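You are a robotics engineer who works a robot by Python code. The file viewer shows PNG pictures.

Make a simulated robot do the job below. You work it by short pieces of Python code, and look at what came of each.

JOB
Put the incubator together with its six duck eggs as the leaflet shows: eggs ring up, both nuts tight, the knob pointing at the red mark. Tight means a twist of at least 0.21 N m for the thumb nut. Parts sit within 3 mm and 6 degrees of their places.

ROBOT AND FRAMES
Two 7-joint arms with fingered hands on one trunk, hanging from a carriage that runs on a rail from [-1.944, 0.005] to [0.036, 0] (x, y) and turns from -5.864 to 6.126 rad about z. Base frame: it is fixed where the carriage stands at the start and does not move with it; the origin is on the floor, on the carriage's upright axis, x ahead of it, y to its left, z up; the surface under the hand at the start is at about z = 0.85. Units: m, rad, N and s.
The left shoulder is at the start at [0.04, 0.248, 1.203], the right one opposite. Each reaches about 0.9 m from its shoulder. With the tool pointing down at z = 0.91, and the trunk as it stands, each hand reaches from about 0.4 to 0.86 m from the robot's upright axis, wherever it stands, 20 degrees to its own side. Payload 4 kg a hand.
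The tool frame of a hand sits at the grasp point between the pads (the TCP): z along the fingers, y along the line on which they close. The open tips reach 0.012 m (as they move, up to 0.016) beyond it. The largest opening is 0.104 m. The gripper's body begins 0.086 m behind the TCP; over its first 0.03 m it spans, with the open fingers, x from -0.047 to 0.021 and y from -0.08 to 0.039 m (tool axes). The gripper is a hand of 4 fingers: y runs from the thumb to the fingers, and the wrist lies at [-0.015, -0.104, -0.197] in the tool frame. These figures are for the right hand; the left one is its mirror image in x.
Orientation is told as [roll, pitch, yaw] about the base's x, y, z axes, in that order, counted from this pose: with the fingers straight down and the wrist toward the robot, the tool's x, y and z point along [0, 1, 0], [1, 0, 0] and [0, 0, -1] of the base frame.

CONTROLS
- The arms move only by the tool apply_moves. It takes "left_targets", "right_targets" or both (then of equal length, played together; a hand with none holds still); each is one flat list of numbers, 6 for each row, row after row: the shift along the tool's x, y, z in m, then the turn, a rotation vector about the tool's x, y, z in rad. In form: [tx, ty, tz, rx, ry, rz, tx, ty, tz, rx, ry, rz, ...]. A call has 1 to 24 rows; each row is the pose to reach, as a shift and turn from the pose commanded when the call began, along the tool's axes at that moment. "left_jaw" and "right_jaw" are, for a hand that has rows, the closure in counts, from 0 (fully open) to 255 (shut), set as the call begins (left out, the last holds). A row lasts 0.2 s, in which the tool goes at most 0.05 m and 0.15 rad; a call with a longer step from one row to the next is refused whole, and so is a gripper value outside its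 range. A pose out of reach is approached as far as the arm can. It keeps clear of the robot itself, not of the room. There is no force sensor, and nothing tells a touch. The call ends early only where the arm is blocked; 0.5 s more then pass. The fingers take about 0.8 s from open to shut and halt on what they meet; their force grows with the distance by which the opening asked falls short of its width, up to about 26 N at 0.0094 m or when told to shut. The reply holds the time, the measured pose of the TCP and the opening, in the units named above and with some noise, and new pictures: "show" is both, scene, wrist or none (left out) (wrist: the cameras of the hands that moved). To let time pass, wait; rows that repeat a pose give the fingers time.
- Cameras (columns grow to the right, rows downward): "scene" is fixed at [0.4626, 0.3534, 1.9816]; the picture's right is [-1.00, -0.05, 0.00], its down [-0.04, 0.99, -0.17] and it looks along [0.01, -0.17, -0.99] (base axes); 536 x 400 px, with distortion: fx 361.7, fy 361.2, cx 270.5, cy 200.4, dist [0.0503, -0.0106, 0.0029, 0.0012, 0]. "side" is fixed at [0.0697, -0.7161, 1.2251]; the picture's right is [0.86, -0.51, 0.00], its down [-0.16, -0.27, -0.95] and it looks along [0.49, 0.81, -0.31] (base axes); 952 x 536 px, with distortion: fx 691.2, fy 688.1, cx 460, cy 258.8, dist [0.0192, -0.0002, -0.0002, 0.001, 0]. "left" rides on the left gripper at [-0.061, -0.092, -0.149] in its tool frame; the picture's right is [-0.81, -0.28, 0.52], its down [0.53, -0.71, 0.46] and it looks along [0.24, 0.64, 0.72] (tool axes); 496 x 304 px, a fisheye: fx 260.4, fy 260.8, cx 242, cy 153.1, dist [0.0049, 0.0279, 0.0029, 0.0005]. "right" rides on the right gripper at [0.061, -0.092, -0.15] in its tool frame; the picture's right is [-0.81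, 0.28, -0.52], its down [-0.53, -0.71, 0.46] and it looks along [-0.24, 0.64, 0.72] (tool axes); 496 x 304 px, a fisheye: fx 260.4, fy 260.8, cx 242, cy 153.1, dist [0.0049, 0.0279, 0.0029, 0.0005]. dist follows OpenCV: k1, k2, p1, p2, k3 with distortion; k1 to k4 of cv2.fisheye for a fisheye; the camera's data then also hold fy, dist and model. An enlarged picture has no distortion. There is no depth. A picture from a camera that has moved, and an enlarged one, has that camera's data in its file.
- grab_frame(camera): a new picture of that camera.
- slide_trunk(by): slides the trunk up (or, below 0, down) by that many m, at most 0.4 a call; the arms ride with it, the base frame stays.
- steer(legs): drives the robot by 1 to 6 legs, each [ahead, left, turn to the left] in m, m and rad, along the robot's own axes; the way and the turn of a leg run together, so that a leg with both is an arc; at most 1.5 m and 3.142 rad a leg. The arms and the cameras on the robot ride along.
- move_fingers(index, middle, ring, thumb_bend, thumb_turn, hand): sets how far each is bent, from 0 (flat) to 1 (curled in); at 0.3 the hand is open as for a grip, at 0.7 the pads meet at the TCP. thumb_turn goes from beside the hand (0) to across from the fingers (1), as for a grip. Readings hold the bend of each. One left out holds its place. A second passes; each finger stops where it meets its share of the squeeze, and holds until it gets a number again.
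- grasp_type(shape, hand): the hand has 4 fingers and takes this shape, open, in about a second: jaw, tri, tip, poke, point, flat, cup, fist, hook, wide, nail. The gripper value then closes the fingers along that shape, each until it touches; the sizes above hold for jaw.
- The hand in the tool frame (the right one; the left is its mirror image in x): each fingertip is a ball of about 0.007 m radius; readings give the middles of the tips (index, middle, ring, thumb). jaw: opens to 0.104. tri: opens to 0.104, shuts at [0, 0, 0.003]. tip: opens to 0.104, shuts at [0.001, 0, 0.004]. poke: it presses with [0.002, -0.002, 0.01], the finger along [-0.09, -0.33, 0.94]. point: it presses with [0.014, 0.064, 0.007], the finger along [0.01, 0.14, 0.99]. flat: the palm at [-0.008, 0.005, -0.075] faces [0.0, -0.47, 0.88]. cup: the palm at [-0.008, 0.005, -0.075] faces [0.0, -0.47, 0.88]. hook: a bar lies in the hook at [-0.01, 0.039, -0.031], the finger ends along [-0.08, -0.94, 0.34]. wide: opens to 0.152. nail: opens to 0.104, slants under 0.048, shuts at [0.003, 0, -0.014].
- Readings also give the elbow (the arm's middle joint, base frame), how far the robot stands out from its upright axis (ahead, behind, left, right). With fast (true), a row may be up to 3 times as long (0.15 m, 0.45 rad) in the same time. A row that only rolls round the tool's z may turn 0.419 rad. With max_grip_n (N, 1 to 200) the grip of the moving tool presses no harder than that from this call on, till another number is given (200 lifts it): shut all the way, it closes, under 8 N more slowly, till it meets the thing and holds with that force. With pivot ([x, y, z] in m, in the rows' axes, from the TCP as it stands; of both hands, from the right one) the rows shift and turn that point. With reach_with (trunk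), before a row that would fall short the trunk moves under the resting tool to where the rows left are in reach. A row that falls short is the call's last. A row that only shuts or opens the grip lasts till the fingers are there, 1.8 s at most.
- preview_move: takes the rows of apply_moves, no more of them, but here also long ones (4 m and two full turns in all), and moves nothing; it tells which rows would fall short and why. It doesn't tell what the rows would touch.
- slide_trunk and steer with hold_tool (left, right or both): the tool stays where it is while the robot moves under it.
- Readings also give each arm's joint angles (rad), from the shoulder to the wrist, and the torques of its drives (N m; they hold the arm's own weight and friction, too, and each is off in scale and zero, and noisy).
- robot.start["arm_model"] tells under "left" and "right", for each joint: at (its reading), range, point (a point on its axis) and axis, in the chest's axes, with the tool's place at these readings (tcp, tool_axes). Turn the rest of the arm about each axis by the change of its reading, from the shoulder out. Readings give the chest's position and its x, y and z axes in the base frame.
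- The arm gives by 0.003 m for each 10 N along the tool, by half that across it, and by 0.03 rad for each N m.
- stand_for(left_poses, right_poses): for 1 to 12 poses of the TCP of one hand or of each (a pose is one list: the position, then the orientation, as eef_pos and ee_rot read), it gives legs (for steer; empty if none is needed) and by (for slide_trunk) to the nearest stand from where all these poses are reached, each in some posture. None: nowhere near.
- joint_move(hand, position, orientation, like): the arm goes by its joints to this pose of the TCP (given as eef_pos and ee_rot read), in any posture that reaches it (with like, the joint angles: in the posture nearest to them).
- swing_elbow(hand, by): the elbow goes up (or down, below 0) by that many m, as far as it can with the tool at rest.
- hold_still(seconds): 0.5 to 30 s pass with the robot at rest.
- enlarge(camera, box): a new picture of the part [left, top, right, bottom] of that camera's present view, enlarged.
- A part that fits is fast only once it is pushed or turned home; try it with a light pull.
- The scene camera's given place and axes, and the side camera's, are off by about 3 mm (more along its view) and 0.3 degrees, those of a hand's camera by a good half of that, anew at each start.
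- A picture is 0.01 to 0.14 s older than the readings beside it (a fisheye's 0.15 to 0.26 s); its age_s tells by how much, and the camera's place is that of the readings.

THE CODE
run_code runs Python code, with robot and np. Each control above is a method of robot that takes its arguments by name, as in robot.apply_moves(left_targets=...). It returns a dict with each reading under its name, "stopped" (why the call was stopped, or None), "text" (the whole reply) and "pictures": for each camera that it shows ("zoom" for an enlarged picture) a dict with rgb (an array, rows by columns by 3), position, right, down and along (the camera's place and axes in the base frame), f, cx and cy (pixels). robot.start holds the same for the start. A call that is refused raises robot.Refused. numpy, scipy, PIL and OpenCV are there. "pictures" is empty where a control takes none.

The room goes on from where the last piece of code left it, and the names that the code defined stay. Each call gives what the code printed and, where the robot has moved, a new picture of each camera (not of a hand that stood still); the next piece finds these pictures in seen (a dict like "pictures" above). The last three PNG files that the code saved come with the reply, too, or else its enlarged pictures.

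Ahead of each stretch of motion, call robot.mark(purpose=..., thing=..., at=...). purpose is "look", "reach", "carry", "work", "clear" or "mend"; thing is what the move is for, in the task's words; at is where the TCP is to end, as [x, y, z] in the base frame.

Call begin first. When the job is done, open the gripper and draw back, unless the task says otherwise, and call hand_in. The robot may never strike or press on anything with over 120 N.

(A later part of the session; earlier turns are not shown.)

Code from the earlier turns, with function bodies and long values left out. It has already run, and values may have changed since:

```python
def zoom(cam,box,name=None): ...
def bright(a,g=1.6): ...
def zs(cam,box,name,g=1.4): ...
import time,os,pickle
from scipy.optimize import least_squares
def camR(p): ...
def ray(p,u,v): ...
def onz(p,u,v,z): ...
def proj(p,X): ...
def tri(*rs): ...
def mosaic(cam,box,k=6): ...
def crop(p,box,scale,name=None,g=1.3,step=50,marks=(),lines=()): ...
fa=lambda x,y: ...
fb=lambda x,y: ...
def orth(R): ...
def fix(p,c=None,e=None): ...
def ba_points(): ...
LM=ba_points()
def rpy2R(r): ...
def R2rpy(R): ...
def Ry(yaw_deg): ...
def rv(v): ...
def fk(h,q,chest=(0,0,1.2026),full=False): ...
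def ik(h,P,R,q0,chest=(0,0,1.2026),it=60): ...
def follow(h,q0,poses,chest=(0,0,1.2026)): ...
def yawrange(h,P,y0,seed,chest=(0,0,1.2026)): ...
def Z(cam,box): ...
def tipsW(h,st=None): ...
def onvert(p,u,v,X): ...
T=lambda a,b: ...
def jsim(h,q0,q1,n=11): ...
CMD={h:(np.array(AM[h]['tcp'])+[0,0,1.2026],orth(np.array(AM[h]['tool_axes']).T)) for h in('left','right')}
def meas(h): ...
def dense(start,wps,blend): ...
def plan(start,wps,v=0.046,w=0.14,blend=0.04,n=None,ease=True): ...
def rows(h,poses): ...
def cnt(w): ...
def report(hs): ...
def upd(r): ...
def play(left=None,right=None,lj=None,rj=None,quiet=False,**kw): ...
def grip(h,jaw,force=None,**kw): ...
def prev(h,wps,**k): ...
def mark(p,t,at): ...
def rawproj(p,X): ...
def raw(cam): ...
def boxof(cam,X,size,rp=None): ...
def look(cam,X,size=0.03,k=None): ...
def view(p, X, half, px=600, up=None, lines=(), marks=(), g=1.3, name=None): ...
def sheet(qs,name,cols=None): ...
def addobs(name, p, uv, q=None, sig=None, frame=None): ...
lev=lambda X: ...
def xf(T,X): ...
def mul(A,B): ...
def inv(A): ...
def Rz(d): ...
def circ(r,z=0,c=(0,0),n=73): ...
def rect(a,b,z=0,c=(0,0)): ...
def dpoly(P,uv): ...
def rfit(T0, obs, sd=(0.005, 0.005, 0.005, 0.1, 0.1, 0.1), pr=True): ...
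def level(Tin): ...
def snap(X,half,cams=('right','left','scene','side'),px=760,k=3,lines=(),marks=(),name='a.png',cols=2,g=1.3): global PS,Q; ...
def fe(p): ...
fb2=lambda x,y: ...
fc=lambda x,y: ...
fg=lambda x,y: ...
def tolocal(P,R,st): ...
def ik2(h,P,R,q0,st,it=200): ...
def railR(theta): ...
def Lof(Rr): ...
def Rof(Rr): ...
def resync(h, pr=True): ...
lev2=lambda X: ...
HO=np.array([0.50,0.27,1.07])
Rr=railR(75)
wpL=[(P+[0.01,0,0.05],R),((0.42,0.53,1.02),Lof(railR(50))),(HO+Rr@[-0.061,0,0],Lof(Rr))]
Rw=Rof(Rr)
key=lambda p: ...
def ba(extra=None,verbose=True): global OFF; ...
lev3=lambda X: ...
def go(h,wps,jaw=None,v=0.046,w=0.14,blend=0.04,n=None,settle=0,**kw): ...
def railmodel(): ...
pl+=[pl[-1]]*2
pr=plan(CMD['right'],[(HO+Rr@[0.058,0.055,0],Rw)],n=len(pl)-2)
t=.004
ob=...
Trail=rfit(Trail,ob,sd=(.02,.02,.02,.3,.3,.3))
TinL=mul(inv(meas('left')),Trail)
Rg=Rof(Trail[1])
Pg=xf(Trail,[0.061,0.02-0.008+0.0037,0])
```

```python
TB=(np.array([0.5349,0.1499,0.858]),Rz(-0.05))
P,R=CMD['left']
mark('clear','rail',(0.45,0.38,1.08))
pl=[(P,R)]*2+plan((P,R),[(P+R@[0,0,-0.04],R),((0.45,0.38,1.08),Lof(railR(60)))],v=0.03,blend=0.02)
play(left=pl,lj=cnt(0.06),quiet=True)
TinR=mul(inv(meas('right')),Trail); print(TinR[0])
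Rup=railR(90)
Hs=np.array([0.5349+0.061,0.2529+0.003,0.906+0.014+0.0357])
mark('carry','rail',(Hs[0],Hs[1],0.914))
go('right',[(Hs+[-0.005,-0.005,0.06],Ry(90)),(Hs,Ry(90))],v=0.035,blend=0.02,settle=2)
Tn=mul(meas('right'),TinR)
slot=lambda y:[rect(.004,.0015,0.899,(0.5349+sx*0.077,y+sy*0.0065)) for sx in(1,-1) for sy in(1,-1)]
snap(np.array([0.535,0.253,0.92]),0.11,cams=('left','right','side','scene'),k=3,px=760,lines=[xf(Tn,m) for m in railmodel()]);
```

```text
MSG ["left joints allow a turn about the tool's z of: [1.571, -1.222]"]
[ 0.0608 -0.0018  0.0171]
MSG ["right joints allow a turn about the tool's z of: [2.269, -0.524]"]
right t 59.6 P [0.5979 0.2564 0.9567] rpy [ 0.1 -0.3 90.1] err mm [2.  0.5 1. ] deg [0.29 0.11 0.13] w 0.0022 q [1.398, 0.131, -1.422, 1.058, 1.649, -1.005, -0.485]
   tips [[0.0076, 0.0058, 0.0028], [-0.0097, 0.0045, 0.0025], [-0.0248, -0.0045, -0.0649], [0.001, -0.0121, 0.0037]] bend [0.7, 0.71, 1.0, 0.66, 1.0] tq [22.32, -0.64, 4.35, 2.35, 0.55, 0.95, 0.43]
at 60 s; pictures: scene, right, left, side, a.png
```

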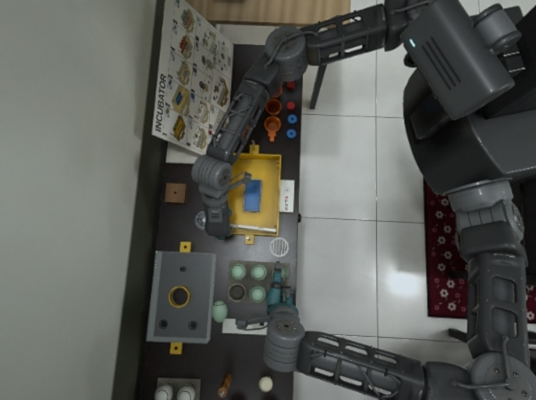

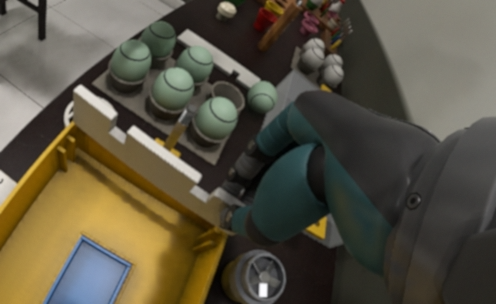

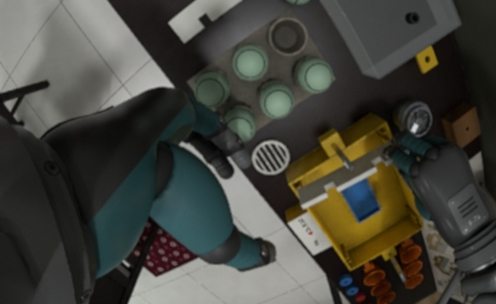

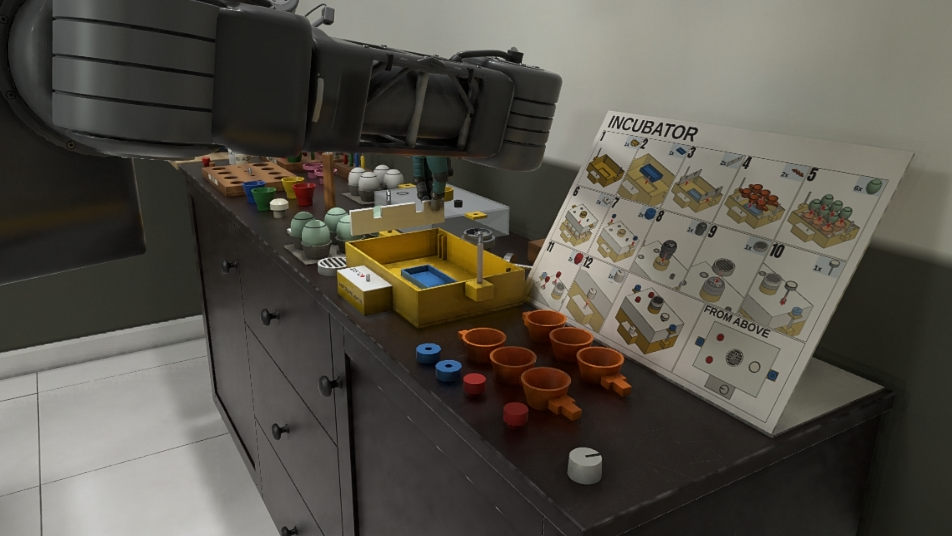

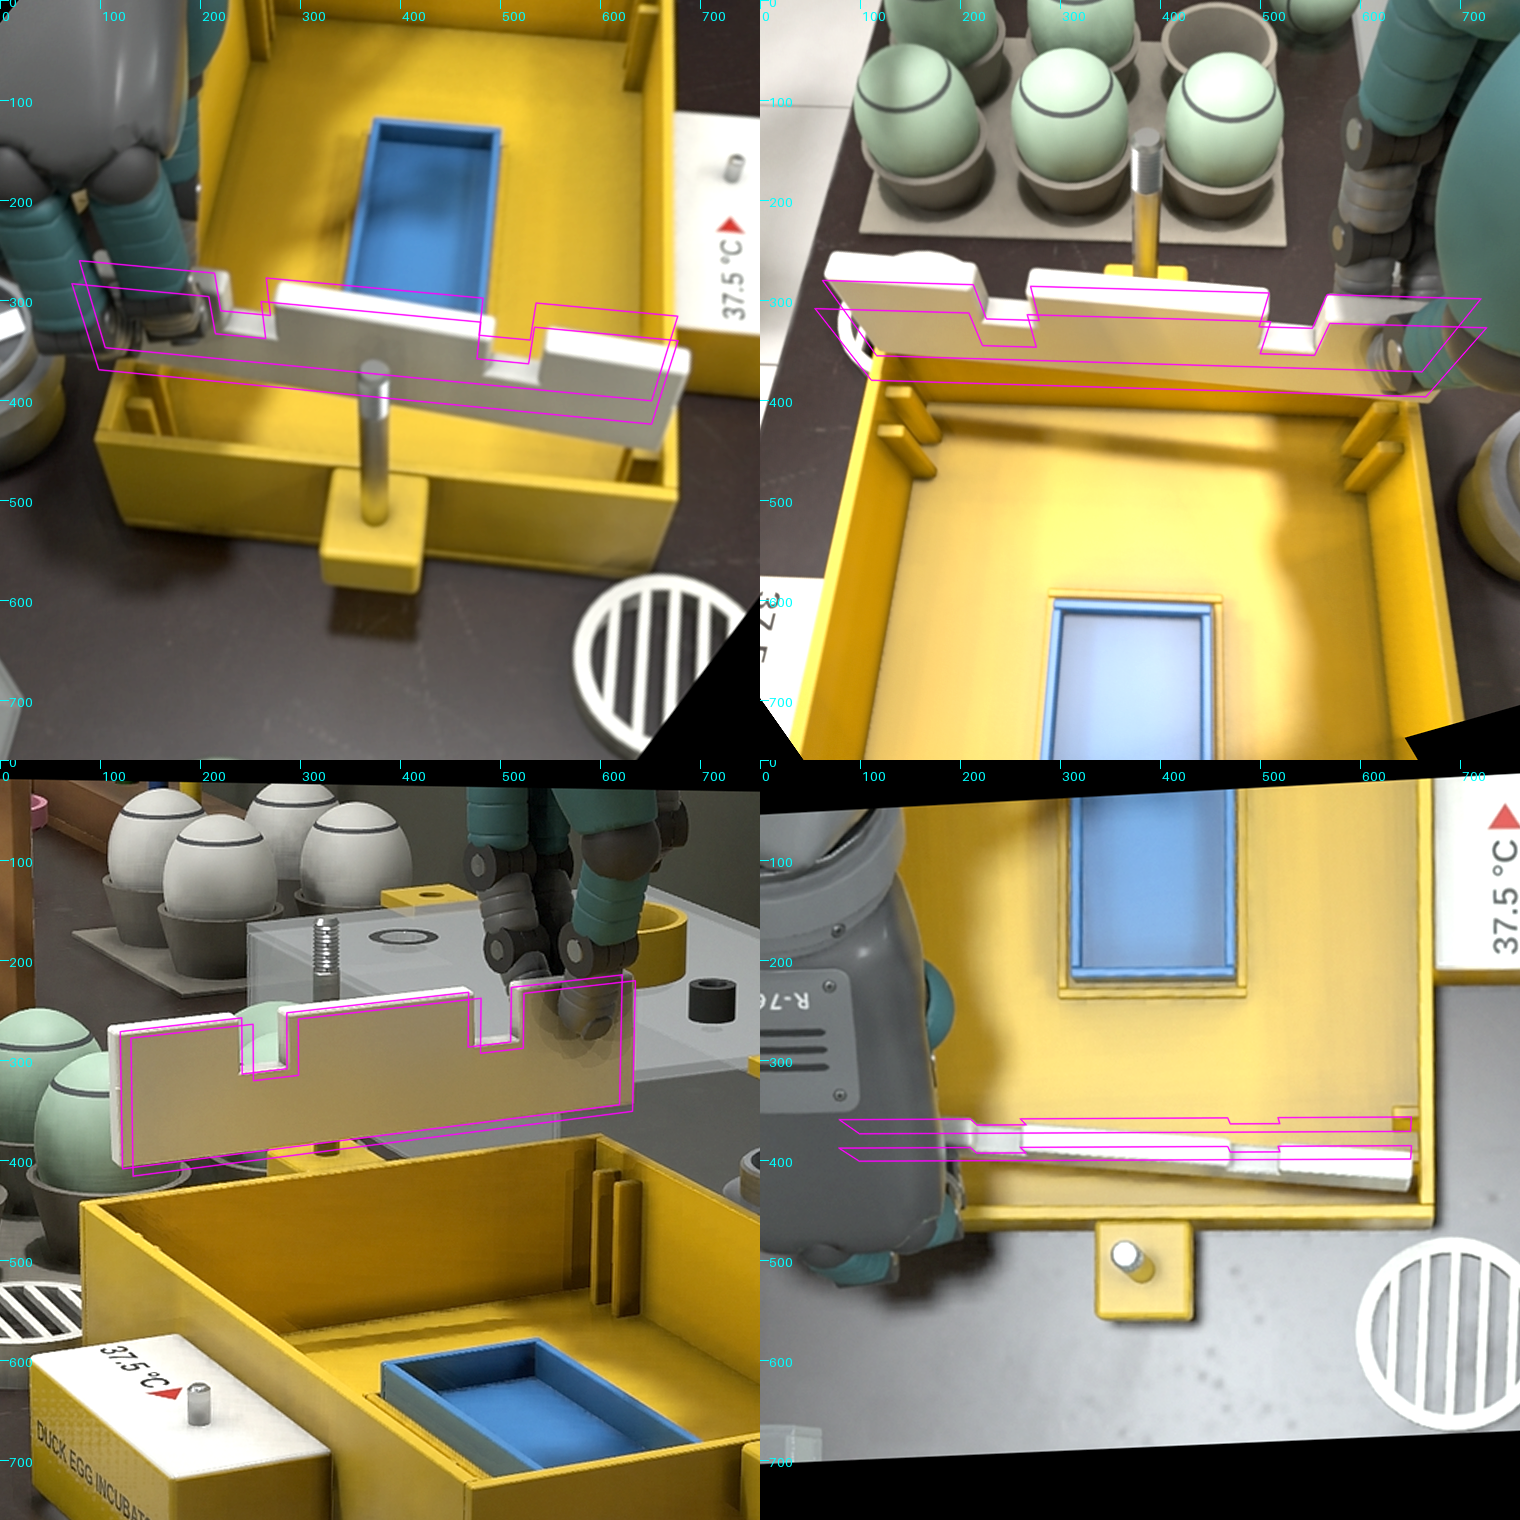

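```python
def align(q,pairs,pr=False):
    # small turn of the view so that known points fall on their pixels
    R=camR(q)
    def mk(x):
        R2=R@rv(x[:3]); r=dict(q); r.update(right=R2[:,0],down=R2[:,1],along=R2[:,2],position=q['position']+R@x[3:]); return r
    dist=np.linalg.norm(np.array(pairs[0][0])-q['position']); k=dist/q['f']/0.0003
    f=lambda x:np.concatenate([np.concatenate([(proj(mk(x),X)-uv)*k for X,uv in pairs]),x[:3]/.003,x[3:]/.0015])
    s=least_squares(f,np.zeros(6),x_scale=.001)
    if pr: print(q['cam'],'before',np.round(f(np.zeros(6))[:-6]*.3,1),'after',np.round(s.fun[:-6]*.3,1))
    return mk(s.x)
qs=align(Q['side'],[(LM['D'],(80,444)),(LM['C'],(600,374)),(LM['studL'],(326,159))],1)
qc=align(Q['scene'],[(LM['D'],(674,465)),(LM['studL'],(365,495))],1)
ql=align(Q['left'],[(LM['D'],(679,497)),(LM['C'],(94,438)),(LM['studL'],(373,371))],1)
ob=[(qs,(122,409),(-.08,-.02,t)),(qs,(119,272),(-.08,.02,t)),(qs,(632,348),(.08,-.02,t)),(qs,(472,234),(.029,.02,t)),
(qc,(652,398),(-.08,.02,t)),(qc,(650,431),(-.08,.02,-t)),(qc,(262,366),(.029,.02,t)),(qc,(469,381),(-.029,.02,t)),
(ql,(685,377),(-.08,.02,-t)),(ql,(691,349),(-.08,.02,t)),(ql,(657,452),(-.08,-.02,-t)),(ql,(279,282),(.029,.02,t))]
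Tn=rfit(Tn,ob,sd=(.02,.02,.02,.3,.3,.3))
Tgoal=(np.array([0.5349,0.2529,0.906+0.003+0.02]),Rup)
def corr(h,Tn,Tgoal):
    D=mul(Tgoal,inv(Tn)); N=mul(D,CMD[h]); print('move mm',np.round((N[0]-CMD[h][0])*1000,1),'rpy',np.round(np.degrees(R2rpy(N[1])),1)); return N
N=corr('right',Tn,Tgoal)
```

```text
side before [-0.1 -0.5  0.2  0.1 -0.1  0.7] after [-0.1 -0.5  0.2 -0.1 -0.2  0.6]
scene before [-0.1 -2.1  0.3  0.2] after [-0.1 -0.8  0.1  0.8]
left before [-3.5  0.6 -2.8  0.5 -3.3  0.4] after [-0.2  0.1  0.   0.1  0.1 -0.1]
fit [0.5371 0.2587 0.9397] rot [89.2 -0.8 -4.5] res mm [-0.4  0.3 -1.1  0.2  1.   0.   0.9  0.   0.   0.4 -0.  -0.8  0.   0.5  0.   1.   0.8 -0.8 -0.3 -0.1  0.4  0.4 -0.7 -0.2]
move mm [ -2.   -1.3 -11.5] rpy [ 0.7 -0.8 94.5]
at 60 s; pictures: none, as the robot has not moved
```

```python
go('right',[N],v=0.01,w=0.04,settle=2)
def basel(y):
    return [rect(.081,.121,0.906,TB[0][:2])]+slot(y)
L=[xf(Tgoal,m) for m in railmodel()]
A_=snap(np.array([0.46,0.253,0.91]),0.028,cams=('scene','side','right'),k=6,px=520,lines=L+basel(0.2529),cols=3,name='a.png'); PA=PS
B_=snap(np.array([0.61,0.253,0.91]),0.028,cams=('left','side','right'),k=6,px=520,lines=L+basel(0.2529),cols=3,name='b.png')
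sheet(list(A_.values())+list(B_.values()),'a.png',3); os.remove('b.png')
```

```text
MSG ["right joints allow a turn about the tool's z of: [2.269, -0.524]"]
right t 60.7 P [0.5945 0.2545 0.9443] rpy [ 0.6 -0.7 94.8] err mm [ 0.6 -0.1  0.1] deg [-0.14 -0.13  0.29] w 0.0024 q [1.367, 0.11, -1.395, 1.004, 1.691, -1.035, -0.623]
   tips [[0.01, 0.0057, 0.0036], [-0.0099, 0.0038, 0.0037], [-0.0248, -0.0045, -0.0649], [0.0011, -0.012, 0.0021]] bend [0.7, 0.71, 1.0, 0.66, 1.0] tq [22.91, -0.88, 4.07, 2.96, 0.65, 0.79, 0.42]
at 61 s; pictures: scene, right, side, a.png
```

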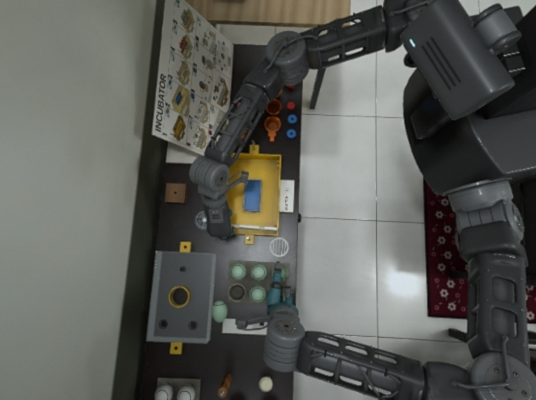

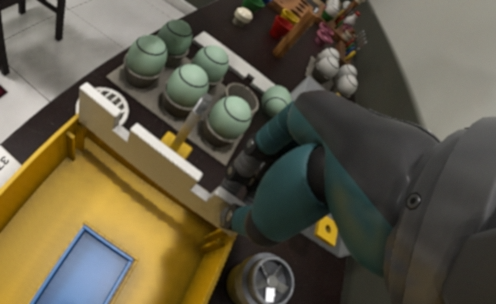

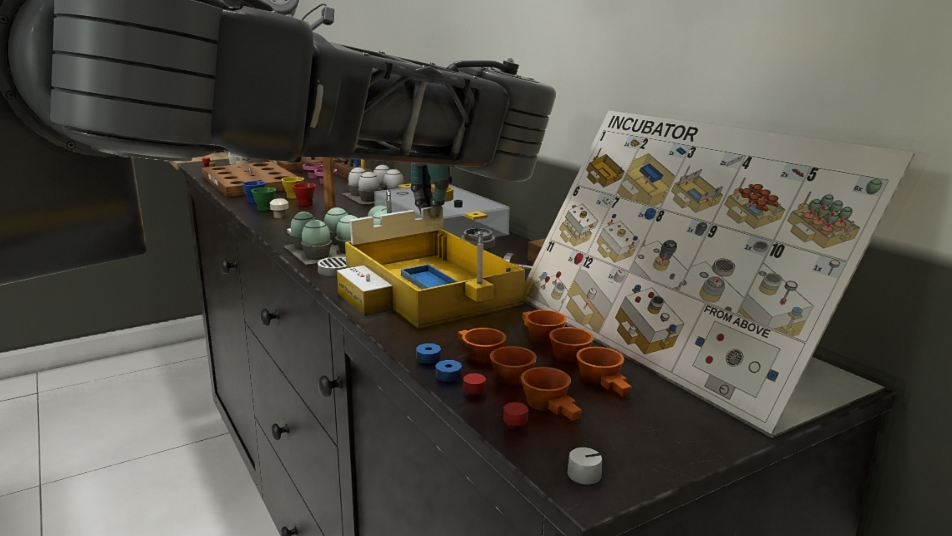

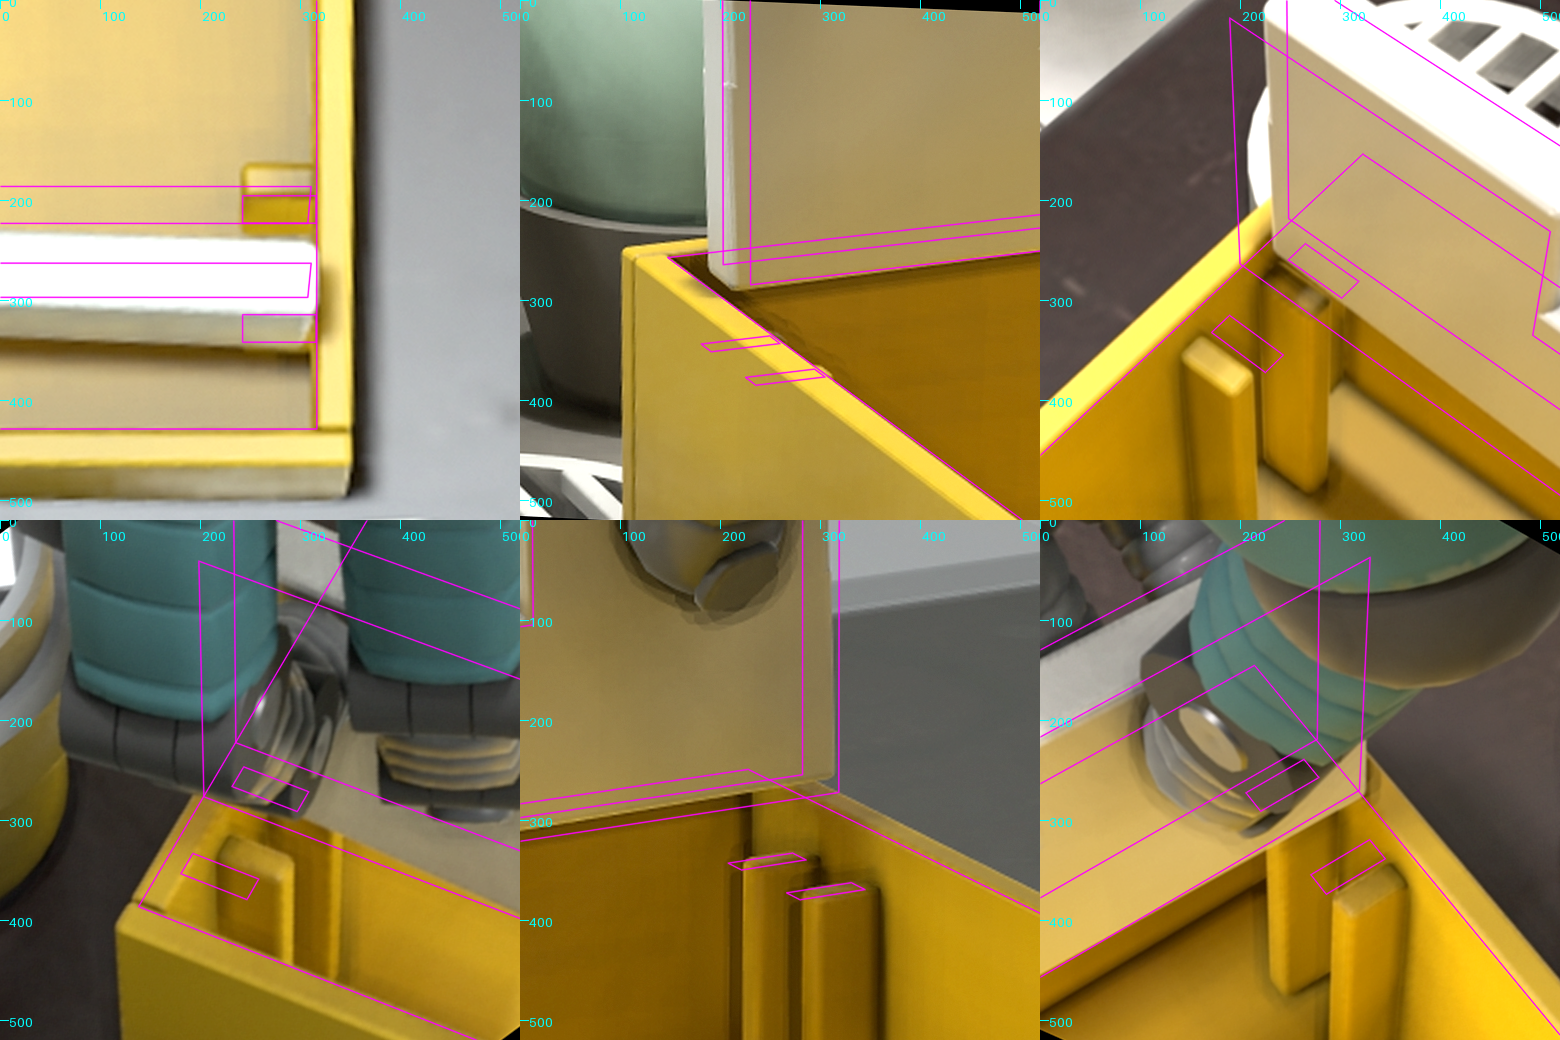

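```python
eb=np.array([[-.1,-.02,t],[.1,-.02,t]]); et=np.array([[-.1,.02,t],[.1,.02,t]])
ob=[(A_['scene'],(318,241),(-.08,.02,t)),(A_['scene'],(318,313),(-.08,.02,-t)),(A_['scene'],(314,351),(-.08,-.02,-t)),(A_['scene'],(0,229),et),
(A_['side'],(211,290),(-.08,-.02,t)),(A_['side'],(188,270),(-.08,-.02,-t)),(A_['side'],(519,251),eb),(B_['side'],(314,257),(.08,-.02,t)),(B_['side'],(0,305),eb)]
Tn=rfit(Tgoal,ob,sd=(.02,.02,.02,.3,.3,.3))
print('guide',onz(A_['scene'],280,178,0.899),onz(A_['scene'],280,234,0.858),onz(B_['side'],283,374,0.899))
YS=0.0997
Tgoal=(np.array([0.5350,0.1499+YS,0.906+0.002+0.02]),Rup)
N=corr('right',Tn,Tgoal)
go('right',[N],v=0.01,w=0.04,settle=2)
def ends(y,T,cB=('left','side','right'),cA=('scene','side','right')):
    global A_,B_
    L=[xf(T,m) for m in railmodel()]+basel(y)
    A_=snap(np.array([0.46,y,0.91]),0.028,cams=cA,k=6,px=520,lines=L,cols=3)
    B_=snap(np.array([0.61,y,0.91]),0.028,cams=cB,k=6,px=520,lines=L,cols=3)
    sheet(list(A_.values())+list(B_.values()),'a.png',3)
ends(0.1499+YS,Tgoal)
```

```text
fit [0.5344 0.256  0.9287] rot [90.3 -1.4 -1.6] res mm [ 0.3 -0.2  0.1  0.3 -0.8 -0.2 -0.  -0.1  0.  -0.3 -0.   0.2 -0.1 -0.1 -0.3]
guide [0.4578 0.243  0.899 ] [0.4575 0.2452 0.858 ] [0.6092 0.2465 0.899 ]
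move mm [ 1.  -4.6 -2.2] rpy [ 2.1 -0.7 96.2]
MSG ["right joints allow a turn about the tool's z of: [2.443, -0.349]"]
right t 61.4 P [0.597  0.25   0.9435] rpy [ 2.1 -0.8 96.3] err mm [2.1 0.  1.4] deg [ 0.08 -0.01  0.16] w 0.0024 q [1.356, 0.105, -1.375, 0.969, 1.724, -1.068, -0.679]
   tips [[0.01, 0.0057, 0.0036], [-0.0099, 0.0038, 0.0037], [-0.0248, -0.0045, -0.0649], [0.0011, -0.012, 0.0021]] bend [0.7, 0.71, 1.0, 0.66, 1.0] tq [22.13, -0.74, 3.75, 3.29, 0.7, 0.77, 0.47]
at 61 s; pictures: scene, right, side, a.png
```

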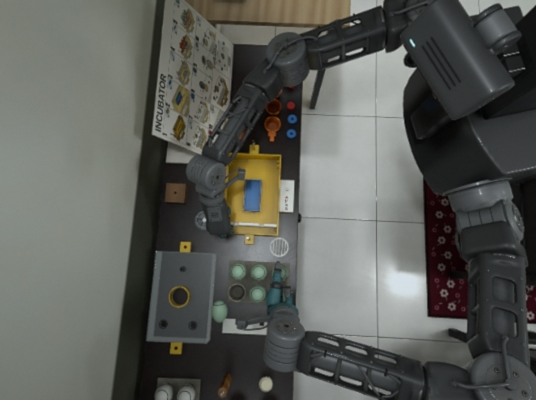

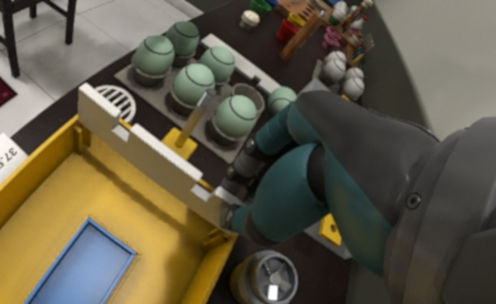

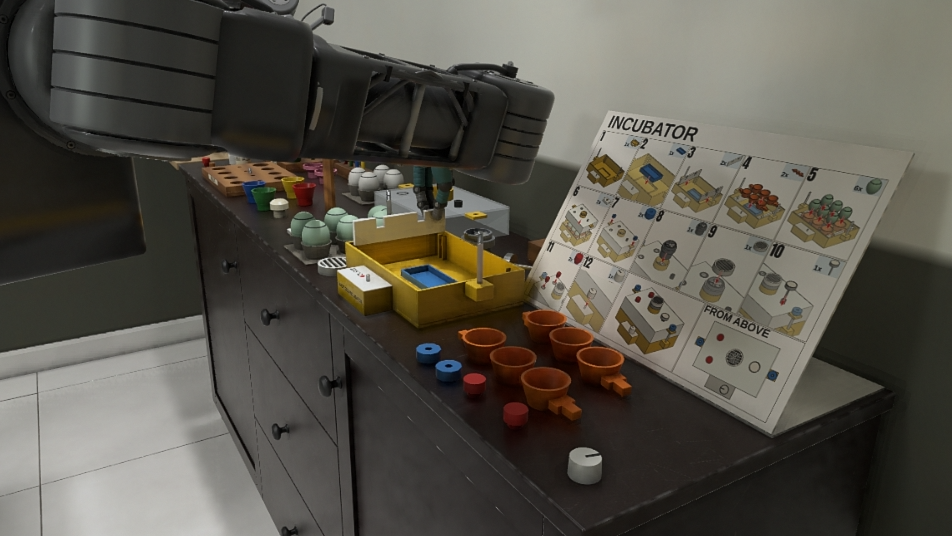

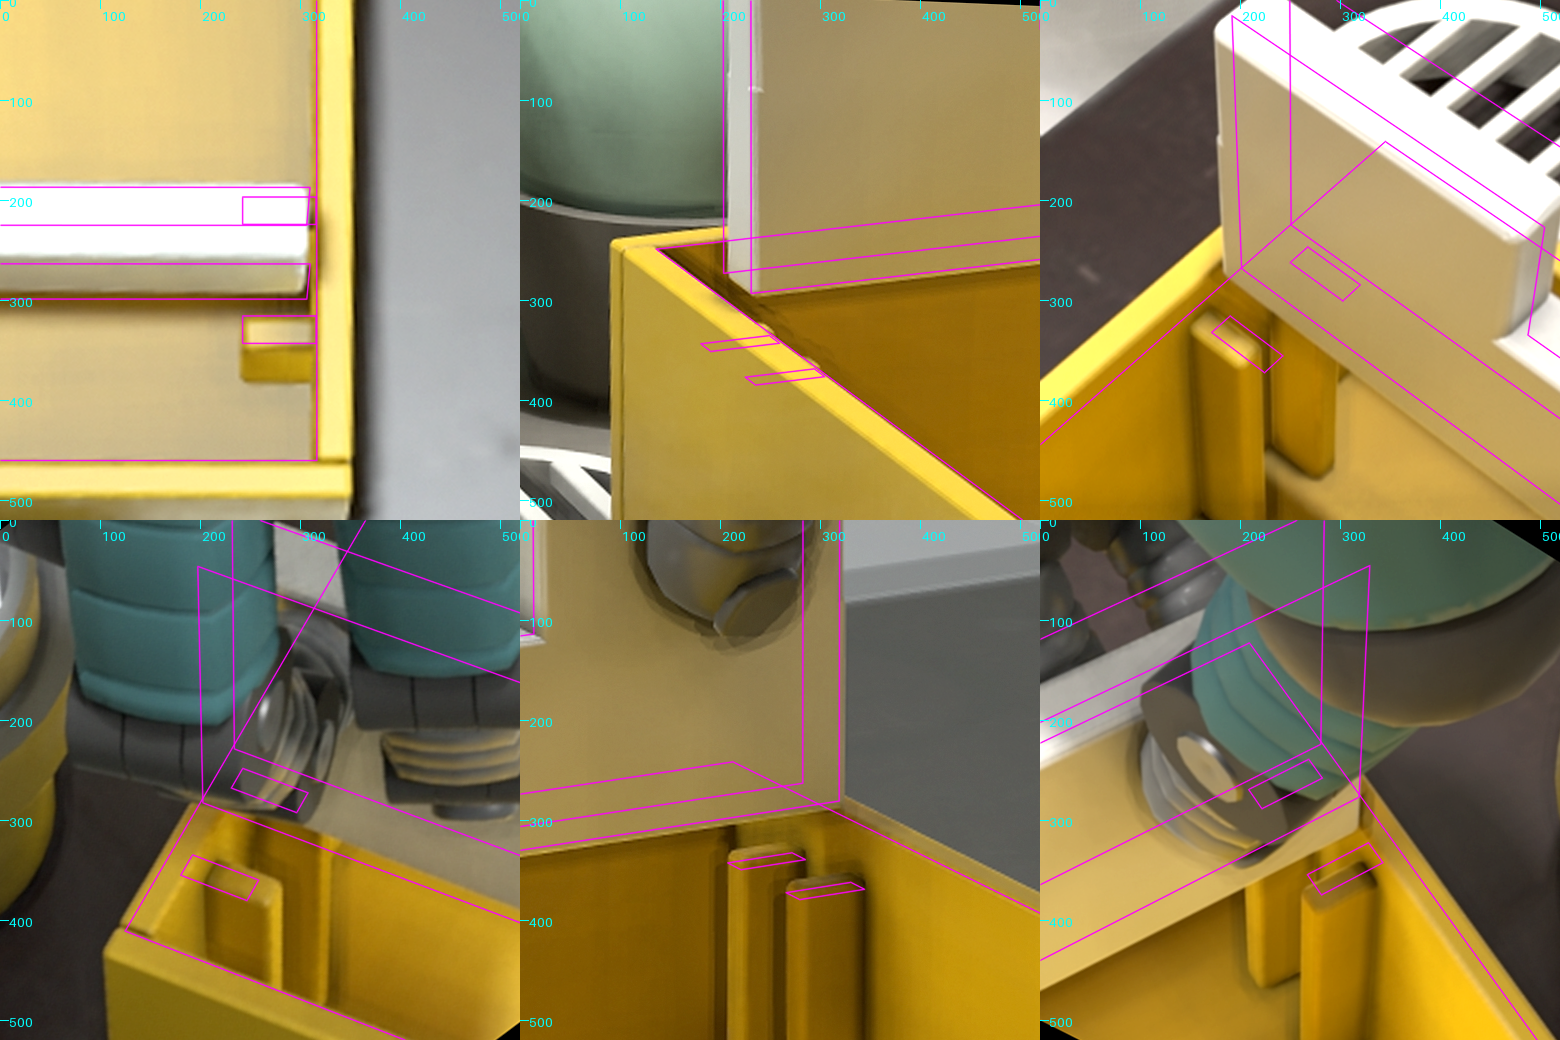

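```python
P,R=CMD['right']
go('right',[(P+[-0.0003,0.0005,-0.004],R),(P+[-0.0003,0.0005,-0.031],R)],v=0.005,blend=0.001,settle=1)
Tg2=(Tgoal[0]+[0,0,-0.031],Tgoal[1]); ends(0.1499+YS,Tg2)
```

```text
MSG ["right joints allow a turn about the tool's z of: [2.443, -0.349]"]
right t 63.4 P [0.5949 0.2514 0.9124] rpy [ 1.9 -0.9 96.2] err mm [0.3 0.9 1.3] deg [ 0.15 -0.11  0.05] w 0.0024 q [1.307, 0.093, -1.381, 0.949, 1.702, -1.035, -0.705]
   tips [[0.01, 0.0057, 0.0036], [-0.0099, 0.0038, 0.0037], [-0.0248, -0.0045, -0.0649], [0.0011, -0.012, 0.0021]] bend [0.7, 0.71, 1.0, 0.66, 1.0] tq [20.9, -1.8, 3.31, 4.67, 1.0, 0.11, 0.56]
at 63 s; pictures: scene, right, side, a.png
```

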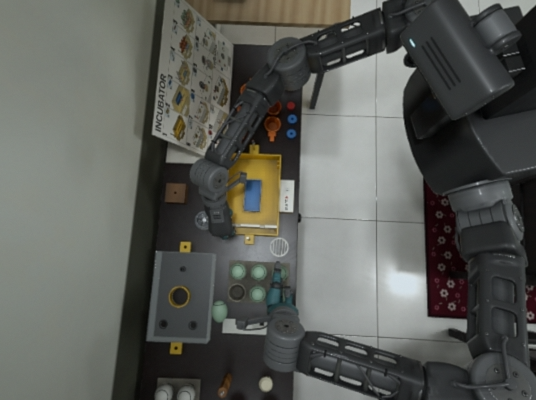

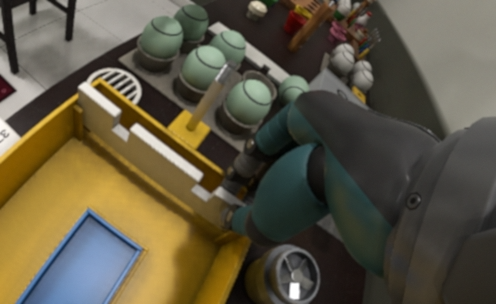

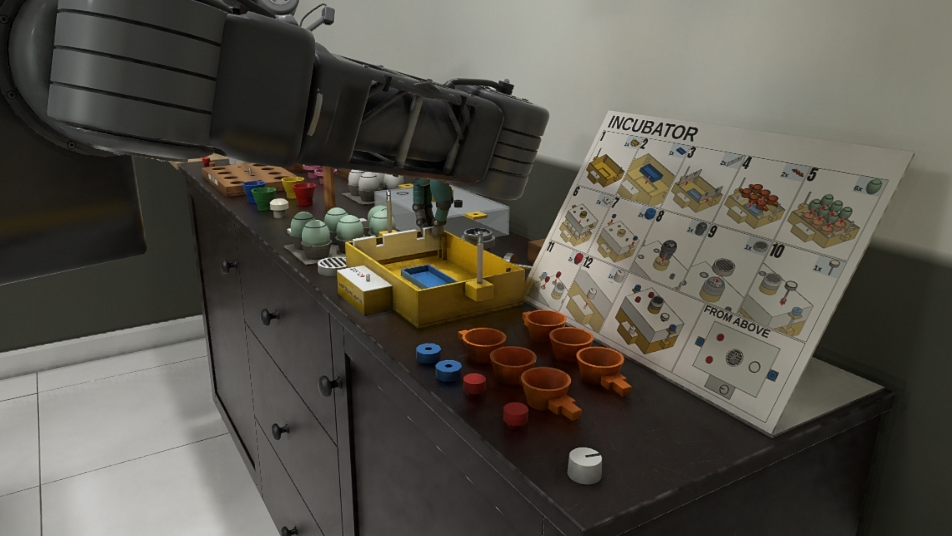

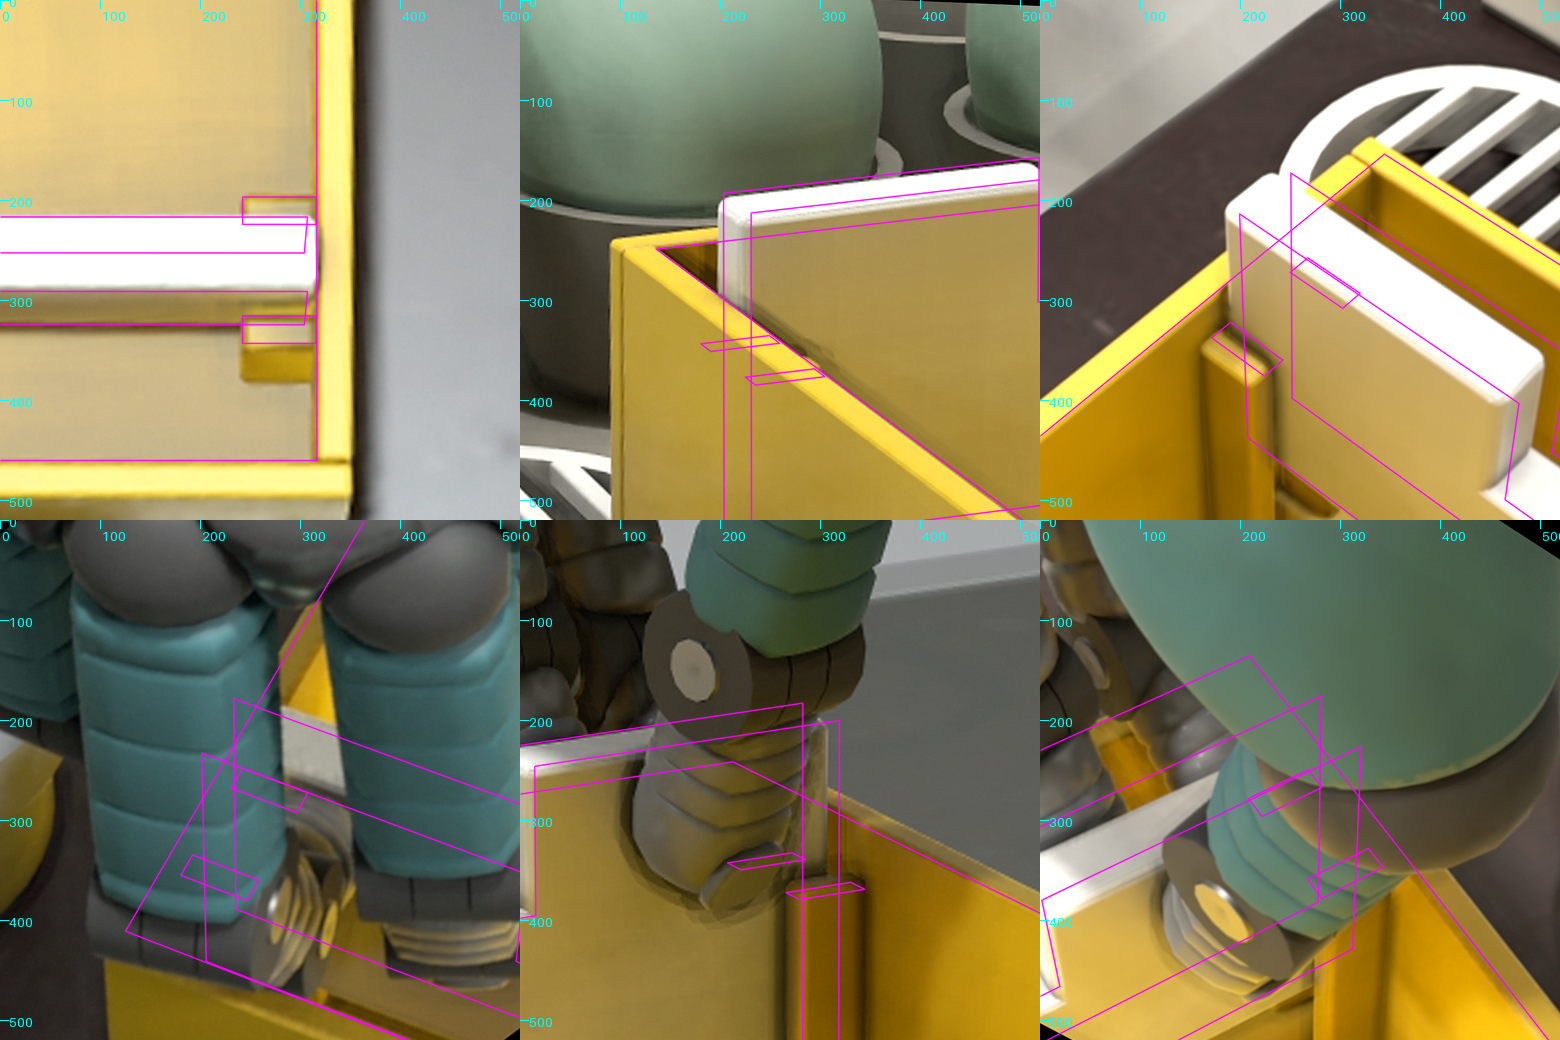

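```python
P,R=CMD['right']
mark('clear','rail',(P[0],P[1],0.96))
play(right=[(P+[0.0005,-0.001,0.001],R),(P+[0.0005,-0.002,0.003],R),(P+[0.0005,-0.002,0.008],R)]+plan((P+[0.0005,-0.002,0.008],R),[(P+[0,-0.002,0.045],R)],v=0.02),rj=cnt(0.024))
Tseat=(np.array([0.5349,0.1499+YS,0.878]),Rup)
snap(np.array([0.535,0.25,0.89]),0.1,cams=('right','side'),k=4,px=760,lines=[xf(Tseat,m) for m in railmodel()]);
```

```text
MSG ["right joints allow a turn about the tool's z of: [2.443, -0.524]"]
right t 64.9 P [0.5945 0.2479 0.9569] rpy [ 2.1 -0.8 96.3] err mm [-0.1 -0.6  0.8] deg [0.07 0.05 0.11] w 0.0252 q [1.363, 0.112, -1.347, 0.995, 1.703, -1.094, -0.653]
   tips [[0.0095, 0.0194, 0.0032], [-0.0086, 0.0185, 0.0036], [-0.0249, -0.0072, -0.0558], [-0.0003, -0.0204, 0.0028]] bend [0.61, 0.61, 0.95, 0.6, 1.0] tq [22.97, -1.33, 3.73, 2.71, 0.66, 0.63, 0.27]
at 65 s; pictures: scene, right, side, a.png
```

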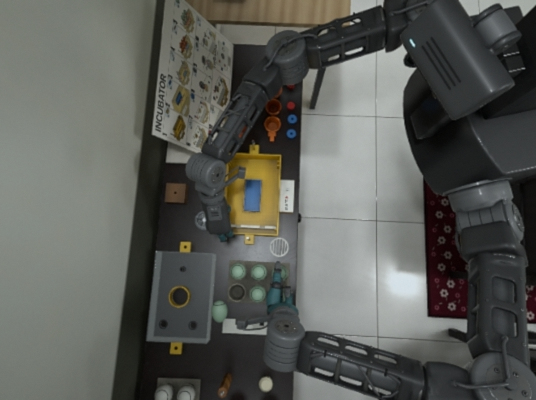

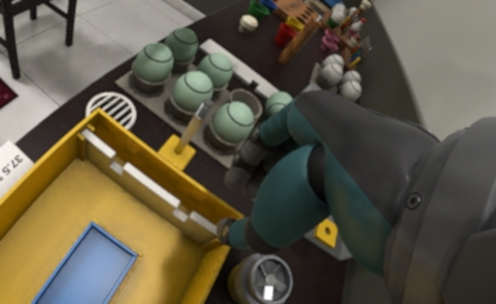

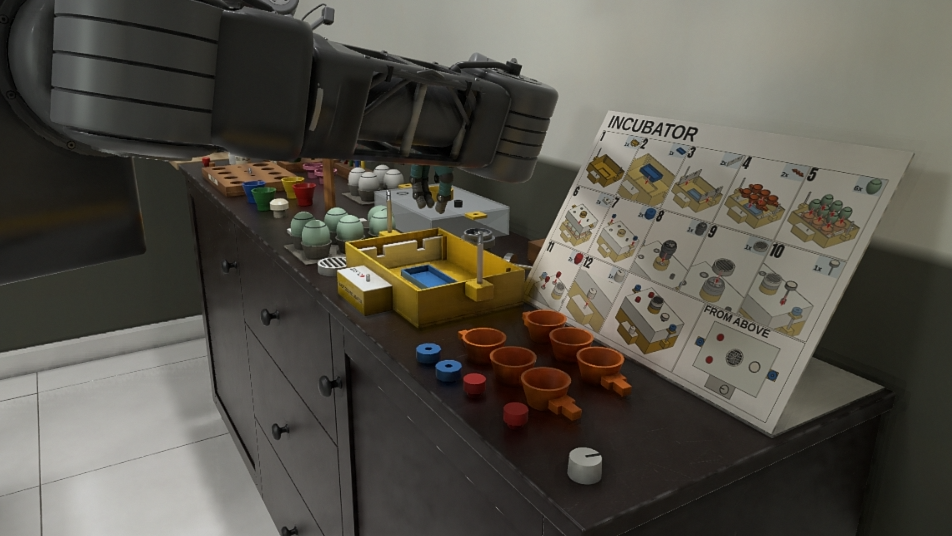

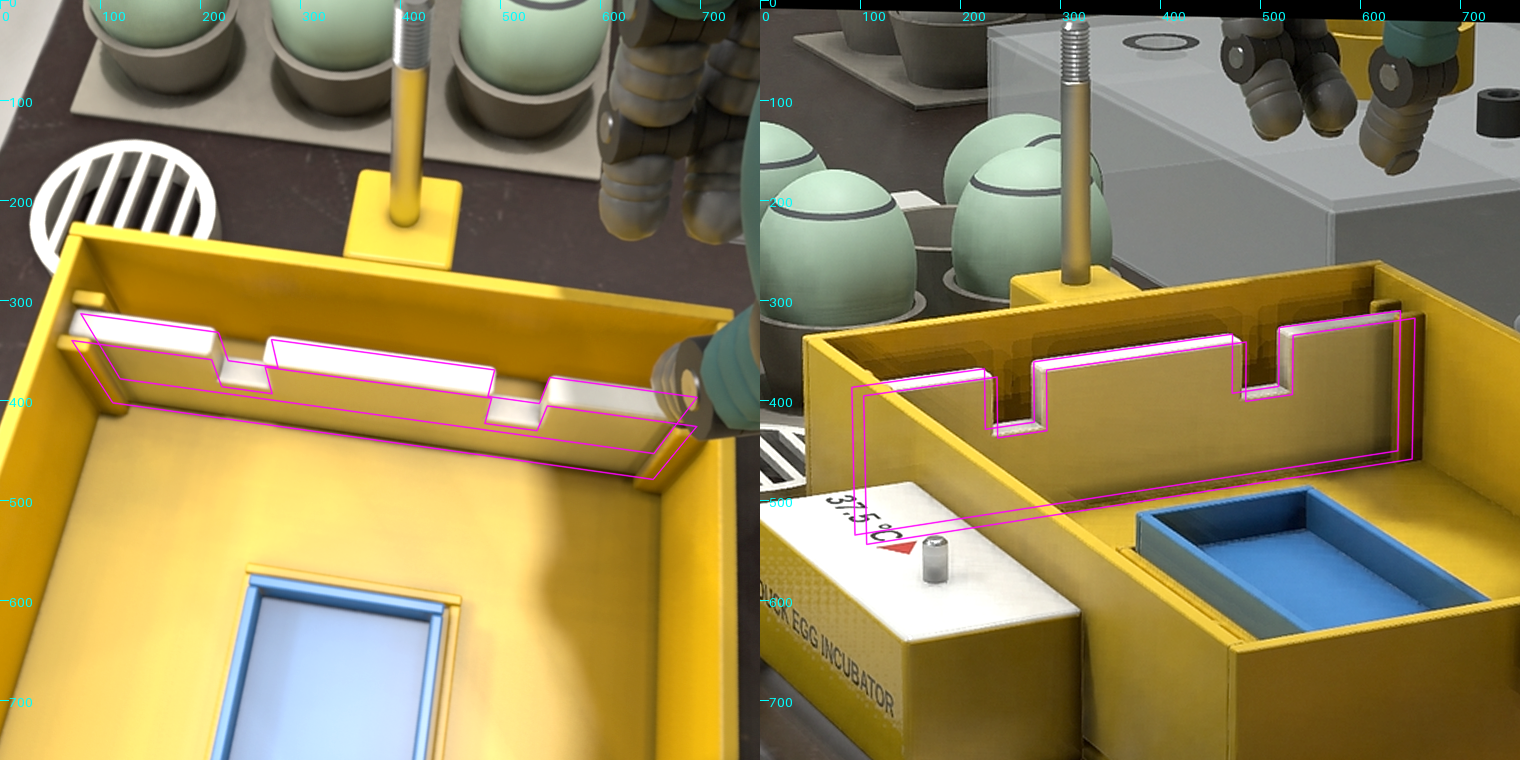

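```python
c=np.array([0.522,0.5435])
mark('reach','rail',(c[0],c[1],0.867))
pl=plan(CMD['left'],[((0.50,0.52,1.0),Lof(railR(10))),((c[0],c[1],0.93),Ry(90)),((c[0],c[1],0.879),Ry(90))],blend=0.03); pl+=[pl[-1]]
HO=np.array([0.50,0.27,1.07]); Rr=railR(75)
Tho=mul((HO+Rr@[-0.061,0,0],Lof(Rr)),TinL)
pr=plan(CMD['right'],[((0.59,0.24,1.05),Ry(90)),(xf(Tho,[0.061,0.06,0]),Rof(Tho[1]))],n=len(pl))
play(left=pl,right=pr,lj=cnt(0.014),rj=cnt(0.036))
snap(np.array([0.595,0.51,0.865]),0.05,cams=('left','right'),k=4,px=700);
```

```text
MSG ["left joints allow a turn about the tool's z of: [1.222, 0.0]", "right joints allow a turn about the tool's z of: [2.793, -1.396]"]
left t 67.9 P [0.5215 0.5425 0.8843] rpy [ 0.2  0.1 90. ] err mm [-0.5 -1.   5.3] deg [-0.06  0.17 -0.05] w 0.0129 q [-1.166, 2.56, 0.539, 1.45, 1.435, -1.161, 2.175]
   tips [[-0.009, 0.0143, 0.0042], [0.0088, 0.014, 0.0041], [0.0246, -0.0068, -0.0553], [-0.001, -0.0148, 0.0028]] bend [0.65, 0.65, 0.95, 0.65, 1.0] tq [17.0, 1.84, 4.67, -3.58, -0.55, -0.05, 0.08]
right t 67.9 P [0.5596 0.2409 1.1261] rpy [  1.3 -13.9  83.8] err mm [ 0.7 -0.9  0.7] deg [ 0.25 -0.03  0.12] w 0.0364 q [1.529, 0.354, -1.281, 1.468, 1.627, -0.962, -0.127]
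   tips [[0.0089, 0.0248, 0.0037], [-0.0092, 0.0251, 0.0041], [-0.0249, -0.0072, -0.0558], [-0.0002, -0.0267, 0.0035]] bend [0.56, 0.56, 0.95, 0.56, 1.0] tq [21.03, -0.43, 5.42, 0.49, 0.49, 1.01, 0.33]
at 68 s; pictures: scene, right, left, side, a.png
```

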